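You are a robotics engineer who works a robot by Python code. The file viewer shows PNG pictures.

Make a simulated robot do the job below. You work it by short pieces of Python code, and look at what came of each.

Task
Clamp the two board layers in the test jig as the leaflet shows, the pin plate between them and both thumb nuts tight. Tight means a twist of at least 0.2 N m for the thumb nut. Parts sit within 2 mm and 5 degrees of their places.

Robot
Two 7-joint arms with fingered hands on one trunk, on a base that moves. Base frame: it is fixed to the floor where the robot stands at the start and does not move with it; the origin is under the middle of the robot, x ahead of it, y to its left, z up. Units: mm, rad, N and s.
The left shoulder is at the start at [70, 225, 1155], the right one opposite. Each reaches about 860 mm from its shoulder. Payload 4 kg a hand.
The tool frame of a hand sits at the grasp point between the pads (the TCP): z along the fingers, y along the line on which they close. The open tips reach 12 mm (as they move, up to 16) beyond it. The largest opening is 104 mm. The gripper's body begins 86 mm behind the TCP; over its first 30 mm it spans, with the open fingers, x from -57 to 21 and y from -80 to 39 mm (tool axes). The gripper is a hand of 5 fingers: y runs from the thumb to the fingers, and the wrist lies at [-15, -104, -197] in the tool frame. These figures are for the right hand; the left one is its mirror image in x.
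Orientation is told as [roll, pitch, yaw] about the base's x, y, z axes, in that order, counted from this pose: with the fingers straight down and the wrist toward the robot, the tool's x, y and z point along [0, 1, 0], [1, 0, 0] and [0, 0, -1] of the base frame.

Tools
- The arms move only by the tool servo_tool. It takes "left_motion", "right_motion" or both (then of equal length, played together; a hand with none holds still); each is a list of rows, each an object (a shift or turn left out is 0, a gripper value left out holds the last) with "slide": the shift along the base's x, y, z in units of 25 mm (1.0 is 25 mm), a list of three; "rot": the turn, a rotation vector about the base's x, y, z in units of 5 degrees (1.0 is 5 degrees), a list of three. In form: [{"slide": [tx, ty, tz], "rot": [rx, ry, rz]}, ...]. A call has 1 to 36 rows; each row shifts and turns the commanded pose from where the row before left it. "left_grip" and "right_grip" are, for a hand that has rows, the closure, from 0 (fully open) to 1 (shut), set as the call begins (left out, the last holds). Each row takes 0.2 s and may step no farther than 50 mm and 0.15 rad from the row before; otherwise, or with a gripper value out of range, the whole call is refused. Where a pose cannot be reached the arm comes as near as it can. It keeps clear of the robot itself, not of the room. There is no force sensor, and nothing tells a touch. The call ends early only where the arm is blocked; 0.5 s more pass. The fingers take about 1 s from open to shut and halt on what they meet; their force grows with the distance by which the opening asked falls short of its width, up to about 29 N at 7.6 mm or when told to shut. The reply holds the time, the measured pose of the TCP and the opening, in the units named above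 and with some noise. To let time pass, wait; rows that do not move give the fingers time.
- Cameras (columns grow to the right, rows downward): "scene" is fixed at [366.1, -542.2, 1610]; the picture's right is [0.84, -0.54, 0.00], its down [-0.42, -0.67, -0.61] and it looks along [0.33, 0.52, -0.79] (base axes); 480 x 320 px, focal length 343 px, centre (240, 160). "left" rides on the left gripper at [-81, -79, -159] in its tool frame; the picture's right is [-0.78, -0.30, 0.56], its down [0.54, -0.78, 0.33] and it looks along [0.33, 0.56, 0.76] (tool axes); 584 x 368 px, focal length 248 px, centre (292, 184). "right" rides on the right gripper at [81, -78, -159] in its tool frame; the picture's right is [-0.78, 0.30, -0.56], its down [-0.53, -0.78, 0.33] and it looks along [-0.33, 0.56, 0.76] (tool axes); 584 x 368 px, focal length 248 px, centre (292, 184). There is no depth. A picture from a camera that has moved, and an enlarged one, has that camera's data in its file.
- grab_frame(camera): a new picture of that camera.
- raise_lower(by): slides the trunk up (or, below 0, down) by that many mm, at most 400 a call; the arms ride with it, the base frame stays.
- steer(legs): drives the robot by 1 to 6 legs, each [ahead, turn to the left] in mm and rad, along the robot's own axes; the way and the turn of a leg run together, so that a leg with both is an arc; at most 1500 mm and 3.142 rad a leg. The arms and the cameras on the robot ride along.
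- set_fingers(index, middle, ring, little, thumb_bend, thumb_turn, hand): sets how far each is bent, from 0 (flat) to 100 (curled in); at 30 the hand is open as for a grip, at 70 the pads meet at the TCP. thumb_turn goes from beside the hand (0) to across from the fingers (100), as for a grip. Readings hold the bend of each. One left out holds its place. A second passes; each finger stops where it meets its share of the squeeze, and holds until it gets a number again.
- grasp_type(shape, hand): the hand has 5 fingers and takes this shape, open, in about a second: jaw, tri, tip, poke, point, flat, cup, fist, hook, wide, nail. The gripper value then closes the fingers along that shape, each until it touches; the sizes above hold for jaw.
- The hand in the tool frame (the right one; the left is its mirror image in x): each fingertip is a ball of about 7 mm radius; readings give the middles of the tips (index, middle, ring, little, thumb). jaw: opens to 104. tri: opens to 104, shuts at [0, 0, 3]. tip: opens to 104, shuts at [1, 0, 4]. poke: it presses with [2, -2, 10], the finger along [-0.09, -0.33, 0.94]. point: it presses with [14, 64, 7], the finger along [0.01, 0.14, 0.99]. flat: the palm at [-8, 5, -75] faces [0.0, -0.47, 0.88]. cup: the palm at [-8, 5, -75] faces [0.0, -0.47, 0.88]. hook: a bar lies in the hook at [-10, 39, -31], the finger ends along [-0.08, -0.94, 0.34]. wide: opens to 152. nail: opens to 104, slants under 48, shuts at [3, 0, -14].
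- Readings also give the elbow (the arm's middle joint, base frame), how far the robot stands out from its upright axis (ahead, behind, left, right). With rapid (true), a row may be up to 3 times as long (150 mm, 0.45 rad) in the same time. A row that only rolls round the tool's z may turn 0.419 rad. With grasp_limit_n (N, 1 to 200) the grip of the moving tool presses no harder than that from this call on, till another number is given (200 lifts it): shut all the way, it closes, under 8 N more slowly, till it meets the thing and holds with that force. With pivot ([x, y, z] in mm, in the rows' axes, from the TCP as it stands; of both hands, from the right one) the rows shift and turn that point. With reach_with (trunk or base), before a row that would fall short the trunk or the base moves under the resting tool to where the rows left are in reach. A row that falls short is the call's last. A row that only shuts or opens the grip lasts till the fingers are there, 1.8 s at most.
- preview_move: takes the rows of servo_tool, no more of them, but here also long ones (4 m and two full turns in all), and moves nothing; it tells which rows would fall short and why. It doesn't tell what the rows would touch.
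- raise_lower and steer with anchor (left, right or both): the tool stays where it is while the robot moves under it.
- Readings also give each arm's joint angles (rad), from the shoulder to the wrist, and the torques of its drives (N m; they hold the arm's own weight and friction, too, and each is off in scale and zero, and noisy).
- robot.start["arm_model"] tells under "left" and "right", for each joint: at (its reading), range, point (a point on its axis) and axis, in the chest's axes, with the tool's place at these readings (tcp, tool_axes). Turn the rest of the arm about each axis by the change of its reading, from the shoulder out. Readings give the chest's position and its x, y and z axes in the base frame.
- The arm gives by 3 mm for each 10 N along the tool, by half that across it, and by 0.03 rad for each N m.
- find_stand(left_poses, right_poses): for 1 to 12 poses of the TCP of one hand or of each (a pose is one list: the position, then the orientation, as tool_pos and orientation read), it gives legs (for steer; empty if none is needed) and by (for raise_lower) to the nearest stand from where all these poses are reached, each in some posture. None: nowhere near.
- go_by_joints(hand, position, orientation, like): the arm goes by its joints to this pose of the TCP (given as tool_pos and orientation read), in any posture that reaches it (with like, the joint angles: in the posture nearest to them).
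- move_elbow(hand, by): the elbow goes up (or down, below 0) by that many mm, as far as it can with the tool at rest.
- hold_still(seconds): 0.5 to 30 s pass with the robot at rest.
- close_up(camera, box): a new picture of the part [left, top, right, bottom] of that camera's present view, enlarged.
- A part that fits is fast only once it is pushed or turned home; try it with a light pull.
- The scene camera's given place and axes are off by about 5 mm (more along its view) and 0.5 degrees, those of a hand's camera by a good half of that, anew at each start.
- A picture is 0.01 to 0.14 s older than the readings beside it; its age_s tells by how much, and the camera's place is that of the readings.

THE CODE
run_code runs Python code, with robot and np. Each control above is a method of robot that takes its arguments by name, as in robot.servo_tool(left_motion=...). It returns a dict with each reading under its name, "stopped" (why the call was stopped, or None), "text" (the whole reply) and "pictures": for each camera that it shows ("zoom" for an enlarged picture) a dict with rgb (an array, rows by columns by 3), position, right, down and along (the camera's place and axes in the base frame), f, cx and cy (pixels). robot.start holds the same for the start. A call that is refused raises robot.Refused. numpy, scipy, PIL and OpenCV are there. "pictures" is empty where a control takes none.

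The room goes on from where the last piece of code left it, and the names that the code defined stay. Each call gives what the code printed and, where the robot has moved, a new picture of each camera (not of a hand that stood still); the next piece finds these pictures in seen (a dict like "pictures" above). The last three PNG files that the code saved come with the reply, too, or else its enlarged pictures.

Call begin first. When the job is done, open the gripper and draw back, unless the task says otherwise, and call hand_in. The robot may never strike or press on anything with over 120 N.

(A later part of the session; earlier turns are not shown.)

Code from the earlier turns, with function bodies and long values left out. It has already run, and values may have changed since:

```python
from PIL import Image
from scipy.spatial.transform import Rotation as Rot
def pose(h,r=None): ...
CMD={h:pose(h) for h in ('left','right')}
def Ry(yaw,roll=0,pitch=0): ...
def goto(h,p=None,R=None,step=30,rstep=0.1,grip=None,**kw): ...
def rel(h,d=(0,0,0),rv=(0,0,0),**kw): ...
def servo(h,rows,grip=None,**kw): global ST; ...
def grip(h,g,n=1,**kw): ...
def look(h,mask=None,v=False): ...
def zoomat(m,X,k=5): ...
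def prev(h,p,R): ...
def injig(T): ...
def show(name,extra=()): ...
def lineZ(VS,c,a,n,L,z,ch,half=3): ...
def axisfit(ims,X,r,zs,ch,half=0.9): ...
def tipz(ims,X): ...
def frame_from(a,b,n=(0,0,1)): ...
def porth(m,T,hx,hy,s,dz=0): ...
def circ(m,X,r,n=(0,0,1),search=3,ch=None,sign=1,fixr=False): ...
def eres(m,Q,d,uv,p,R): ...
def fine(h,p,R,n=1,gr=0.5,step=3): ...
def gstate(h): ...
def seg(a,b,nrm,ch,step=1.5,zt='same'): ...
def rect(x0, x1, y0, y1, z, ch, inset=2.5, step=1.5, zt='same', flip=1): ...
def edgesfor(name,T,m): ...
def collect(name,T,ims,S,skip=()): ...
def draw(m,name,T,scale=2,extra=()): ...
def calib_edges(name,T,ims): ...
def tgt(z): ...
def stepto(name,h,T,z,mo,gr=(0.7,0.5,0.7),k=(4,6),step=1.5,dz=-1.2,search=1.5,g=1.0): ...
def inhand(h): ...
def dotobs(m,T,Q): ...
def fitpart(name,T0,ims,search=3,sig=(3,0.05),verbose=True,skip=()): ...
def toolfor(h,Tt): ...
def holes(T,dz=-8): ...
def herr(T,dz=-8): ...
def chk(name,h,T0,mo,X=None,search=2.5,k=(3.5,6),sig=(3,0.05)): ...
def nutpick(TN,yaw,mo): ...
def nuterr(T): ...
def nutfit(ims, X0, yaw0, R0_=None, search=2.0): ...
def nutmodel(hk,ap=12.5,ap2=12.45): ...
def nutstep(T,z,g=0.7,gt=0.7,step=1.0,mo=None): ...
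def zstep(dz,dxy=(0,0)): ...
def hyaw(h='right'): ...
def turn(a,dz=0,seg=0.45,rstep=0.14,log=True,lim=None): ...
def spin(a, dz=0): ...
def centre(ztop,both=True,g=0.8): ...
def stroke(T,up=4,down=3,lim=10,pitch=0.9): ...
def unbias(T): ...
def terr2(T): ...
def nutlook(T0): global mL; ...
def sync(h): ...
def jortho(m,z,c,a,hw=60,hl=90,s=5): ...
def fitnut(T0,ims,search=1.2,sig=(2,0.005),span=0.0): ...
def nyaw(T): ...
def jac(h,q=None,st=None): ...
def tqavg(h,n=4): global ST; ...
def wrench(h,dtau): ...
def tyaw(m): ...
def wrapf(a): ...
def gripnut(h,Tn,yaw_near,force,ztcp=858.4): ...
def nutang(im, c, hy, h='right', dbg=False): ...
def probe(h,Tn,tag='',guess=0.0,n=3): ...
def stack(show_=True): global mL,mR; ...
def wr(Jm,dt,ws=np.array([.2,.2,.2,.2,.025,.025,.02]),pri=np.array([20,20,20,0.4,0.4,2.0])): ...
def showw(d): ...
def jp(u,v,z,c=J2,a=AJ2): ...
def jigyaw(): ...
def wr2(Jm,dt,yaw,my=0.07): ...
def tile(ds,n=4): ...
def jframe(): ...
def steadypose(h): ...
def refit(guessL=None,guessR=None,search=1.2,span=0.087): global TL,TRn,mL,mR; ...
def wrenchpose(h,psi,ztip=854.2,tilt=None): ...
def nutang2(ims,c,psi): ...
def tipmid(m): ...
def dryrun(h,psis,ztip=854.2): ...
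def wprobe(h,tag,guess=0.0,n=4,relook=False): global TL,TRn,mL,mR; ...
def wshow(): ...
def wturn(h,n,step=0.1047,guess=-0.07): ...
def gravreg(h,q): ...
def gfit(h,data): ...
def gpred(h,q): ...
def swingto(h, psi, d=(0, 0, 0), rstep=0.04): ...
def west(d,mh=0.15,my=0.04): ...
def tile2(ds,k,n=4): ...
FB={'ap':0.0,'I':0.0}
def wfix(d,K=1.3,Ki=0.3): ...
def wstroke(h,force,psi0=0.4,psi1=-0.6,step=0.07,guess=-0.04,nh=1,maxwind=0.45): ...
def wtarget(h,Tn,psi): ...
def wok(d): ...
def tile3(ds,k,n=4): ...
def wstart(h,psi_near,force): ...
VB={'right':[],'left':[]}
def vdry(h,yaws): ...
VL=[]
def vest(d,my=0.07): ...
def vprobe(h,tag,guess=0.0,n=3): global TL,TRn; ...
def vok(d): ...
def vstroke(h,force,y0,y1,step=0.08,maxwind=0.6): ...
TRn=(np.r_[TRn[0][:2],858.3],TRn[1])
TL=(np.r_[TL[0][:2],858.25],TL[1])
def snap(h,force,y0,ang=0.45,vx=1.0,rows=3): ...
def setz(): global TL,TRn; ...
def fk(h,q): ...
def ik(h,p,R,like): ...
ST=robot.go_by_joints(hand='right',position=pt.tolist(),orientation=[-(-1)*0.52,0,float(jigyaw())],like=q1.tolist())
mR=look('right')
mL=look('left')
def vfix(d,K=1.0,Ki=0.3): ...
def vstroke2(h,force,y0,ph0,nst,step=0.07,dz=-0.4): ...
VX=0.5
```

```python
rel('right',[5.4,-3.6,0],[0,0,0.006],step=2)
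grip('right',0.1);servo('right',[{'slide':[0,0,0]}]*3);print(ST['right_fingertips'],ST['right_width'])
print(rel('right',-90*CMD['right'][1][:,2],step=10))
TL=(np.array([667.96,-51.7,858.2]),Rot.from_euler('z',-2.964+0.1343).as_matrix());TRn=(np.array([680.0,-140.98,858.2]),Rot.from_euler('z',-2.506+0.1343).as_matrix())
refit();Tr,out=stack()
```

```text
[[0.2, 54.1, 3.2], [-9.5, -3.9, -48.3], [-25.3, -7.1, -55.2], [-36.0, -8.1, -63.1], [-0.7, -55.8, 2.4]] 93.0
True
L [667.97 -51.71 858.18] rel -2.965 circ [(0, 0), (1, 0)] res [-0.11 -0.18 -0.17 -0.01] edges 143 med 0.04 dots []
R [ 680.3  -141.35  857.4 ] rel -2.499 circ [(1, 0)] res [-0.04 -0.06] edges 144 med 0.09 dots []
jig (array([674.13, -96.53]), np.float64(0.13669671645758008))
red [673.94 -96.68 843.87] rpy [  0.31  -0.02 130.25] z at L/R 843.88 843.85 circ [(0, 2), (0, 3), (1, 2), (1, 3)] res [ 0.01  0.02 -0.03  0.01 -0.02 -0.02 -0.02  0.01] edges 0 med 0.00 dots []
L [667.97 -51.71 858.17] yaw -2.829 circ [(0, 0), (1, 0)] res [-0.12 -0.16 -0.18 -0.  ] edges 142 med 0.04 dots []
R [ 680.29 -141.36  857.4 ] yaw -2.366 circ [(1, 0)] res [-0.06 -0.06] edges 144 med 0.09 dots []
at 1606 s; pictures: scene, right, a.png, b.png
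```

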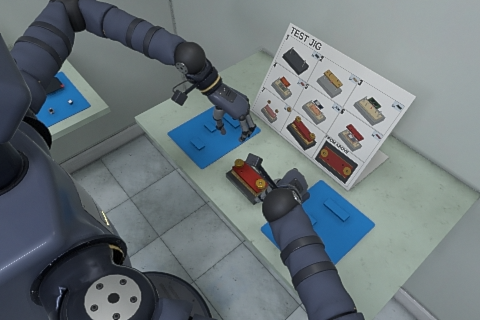

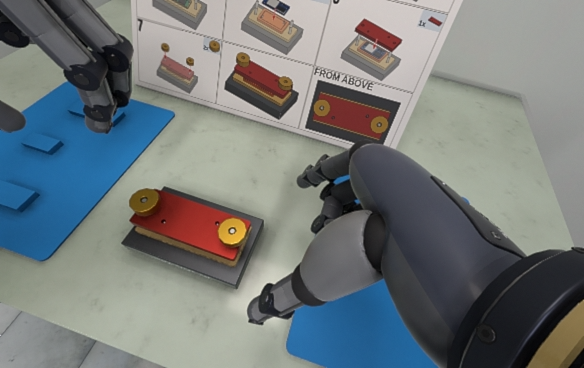

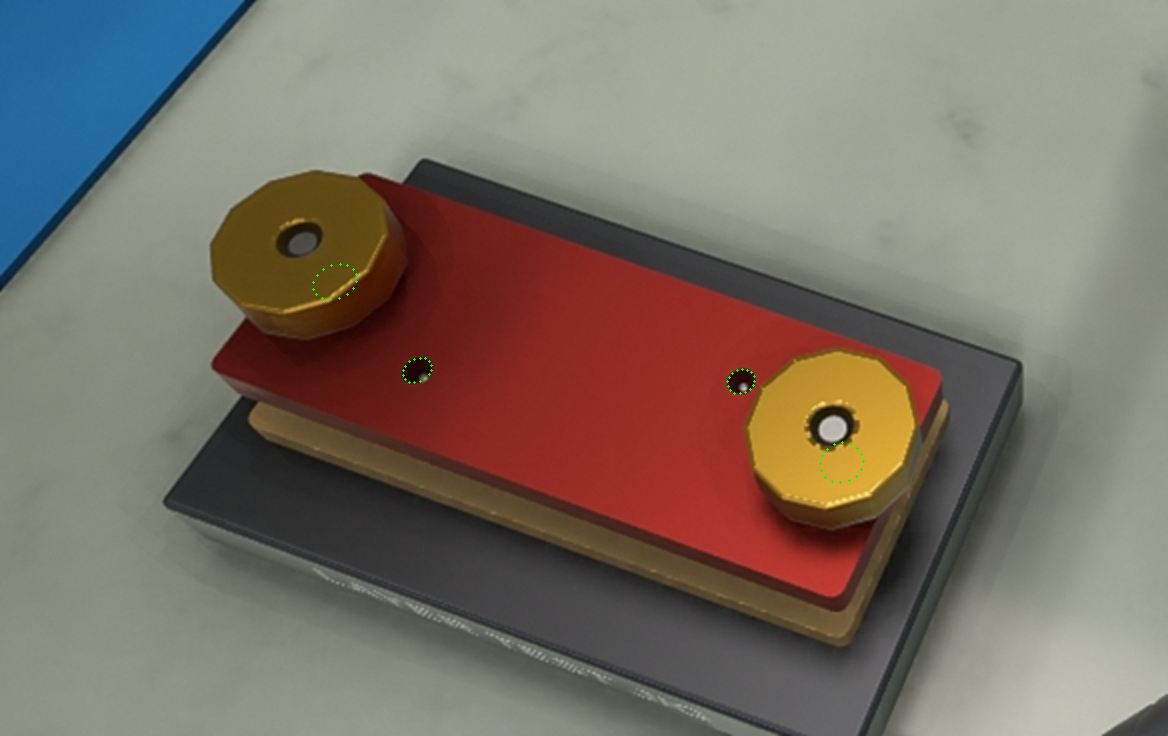

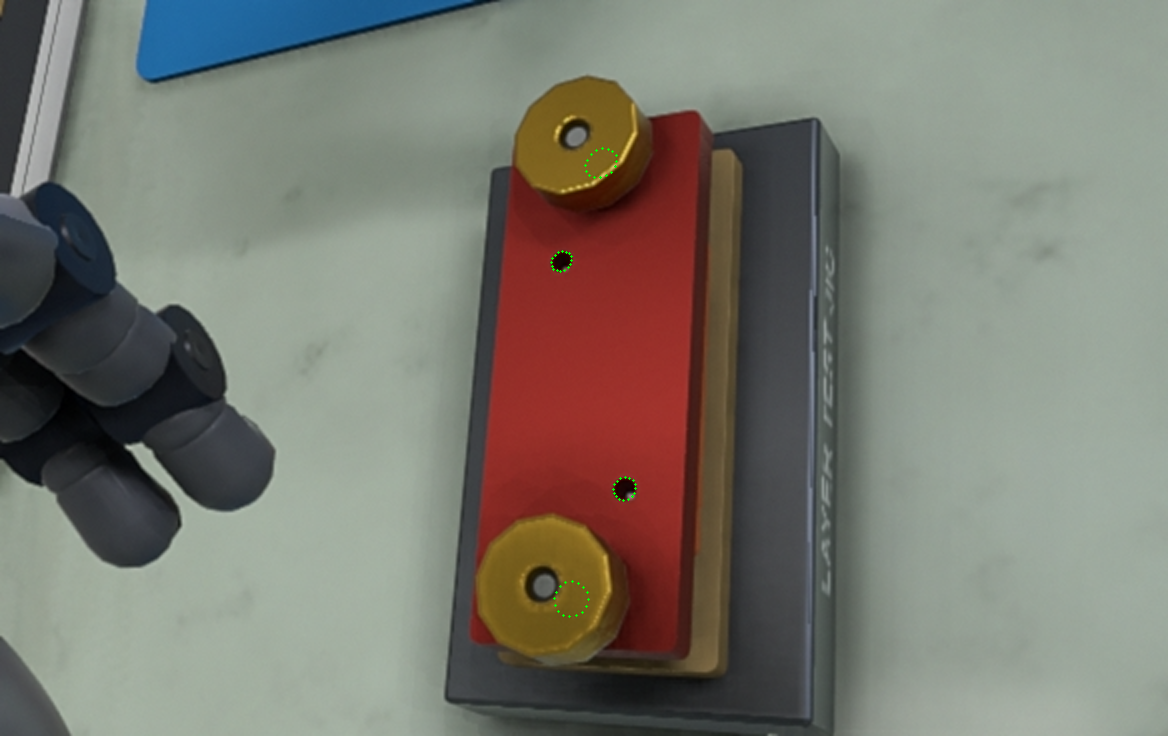

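```python
print(prev('left',CMD['left'][0]+[-50,70,50],CMD['left'][1]).split('\n')[0],prev('right',CMD['right'][0]+[-50,-60,80],CMD['right'][1]).split('\n')[0])
print(rel('left',[-50,70,50],step=20),rel('right',[-50,-60,80],step=20))
grip('left',0.0);grip('right',0.0)
ST=robot.hold_still(seconds=8)
setz();refit()
print(pose('left')[0],pose('right')[0],ST['left_width'],ST['right_width'])
z=robot.close_up(camera='scene',box=[140,10,400,290])['pictures']['zoom'];Image.fromarray(z['rgb']).save('a.png')
c=np.r_[jframe()[0],835]
Image.fromarray(zoomat(mR,c,4)['rgb']).save('b.png');Image.fromarray(zoomat(mL,c,4)['rgb']).save('c.png')
```

```text
every row is in reach every row is in reach
True True
L [668.02 -51.69 858.12] rel -2.965 circ [(0, 0), (1, 0)] res [-0.09 -0.21 -0.15 -0.01] edges 144 med 0.04 dots []
R [ 680.01 -141.03  858.19] rel -2.497 circ [(0, 0)] res [ 0.   -0.09] edges 139 med 0.04 dots []
jig (array([674.01, -96.36]), np.float64(0.13336119864217588))
[618.5  47.6 996.1] [ 636.3 -251.6  972.4] 103.3 97.0
at 1625 s; pictures: scene, right, left, a.png, b.png, c.png
```

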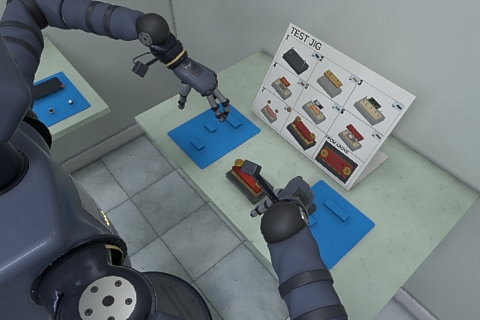

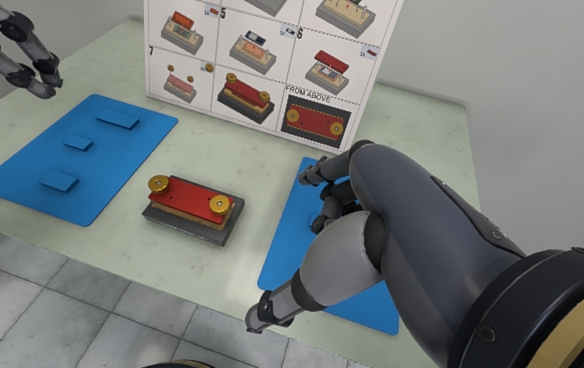

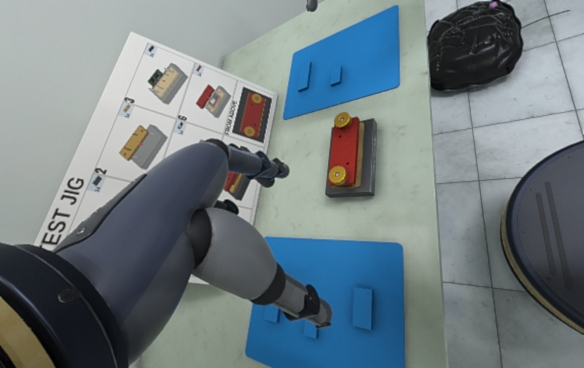

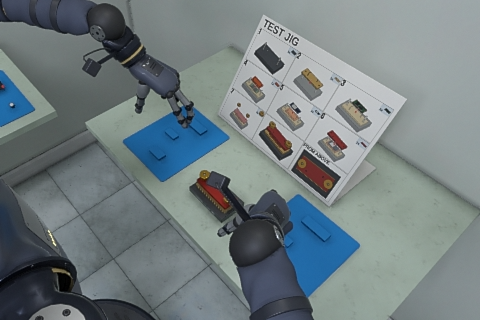

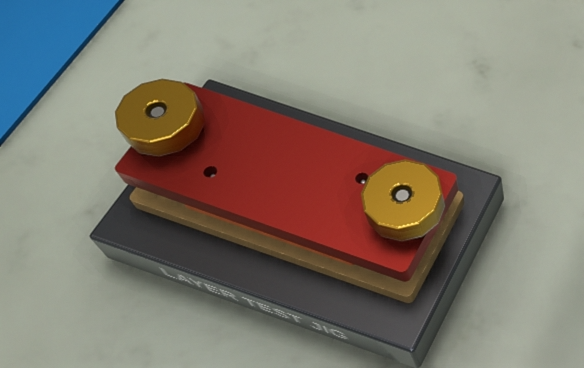

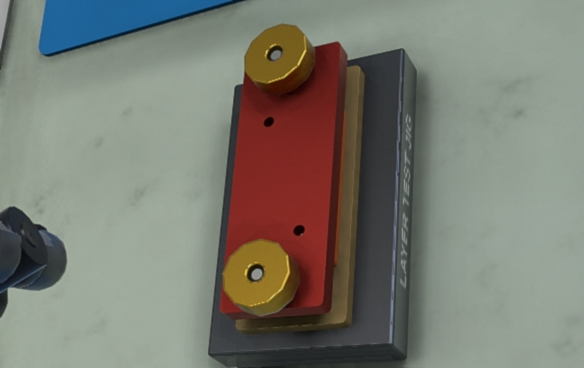

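Request:
hand_in()

```text
Handed in.
```

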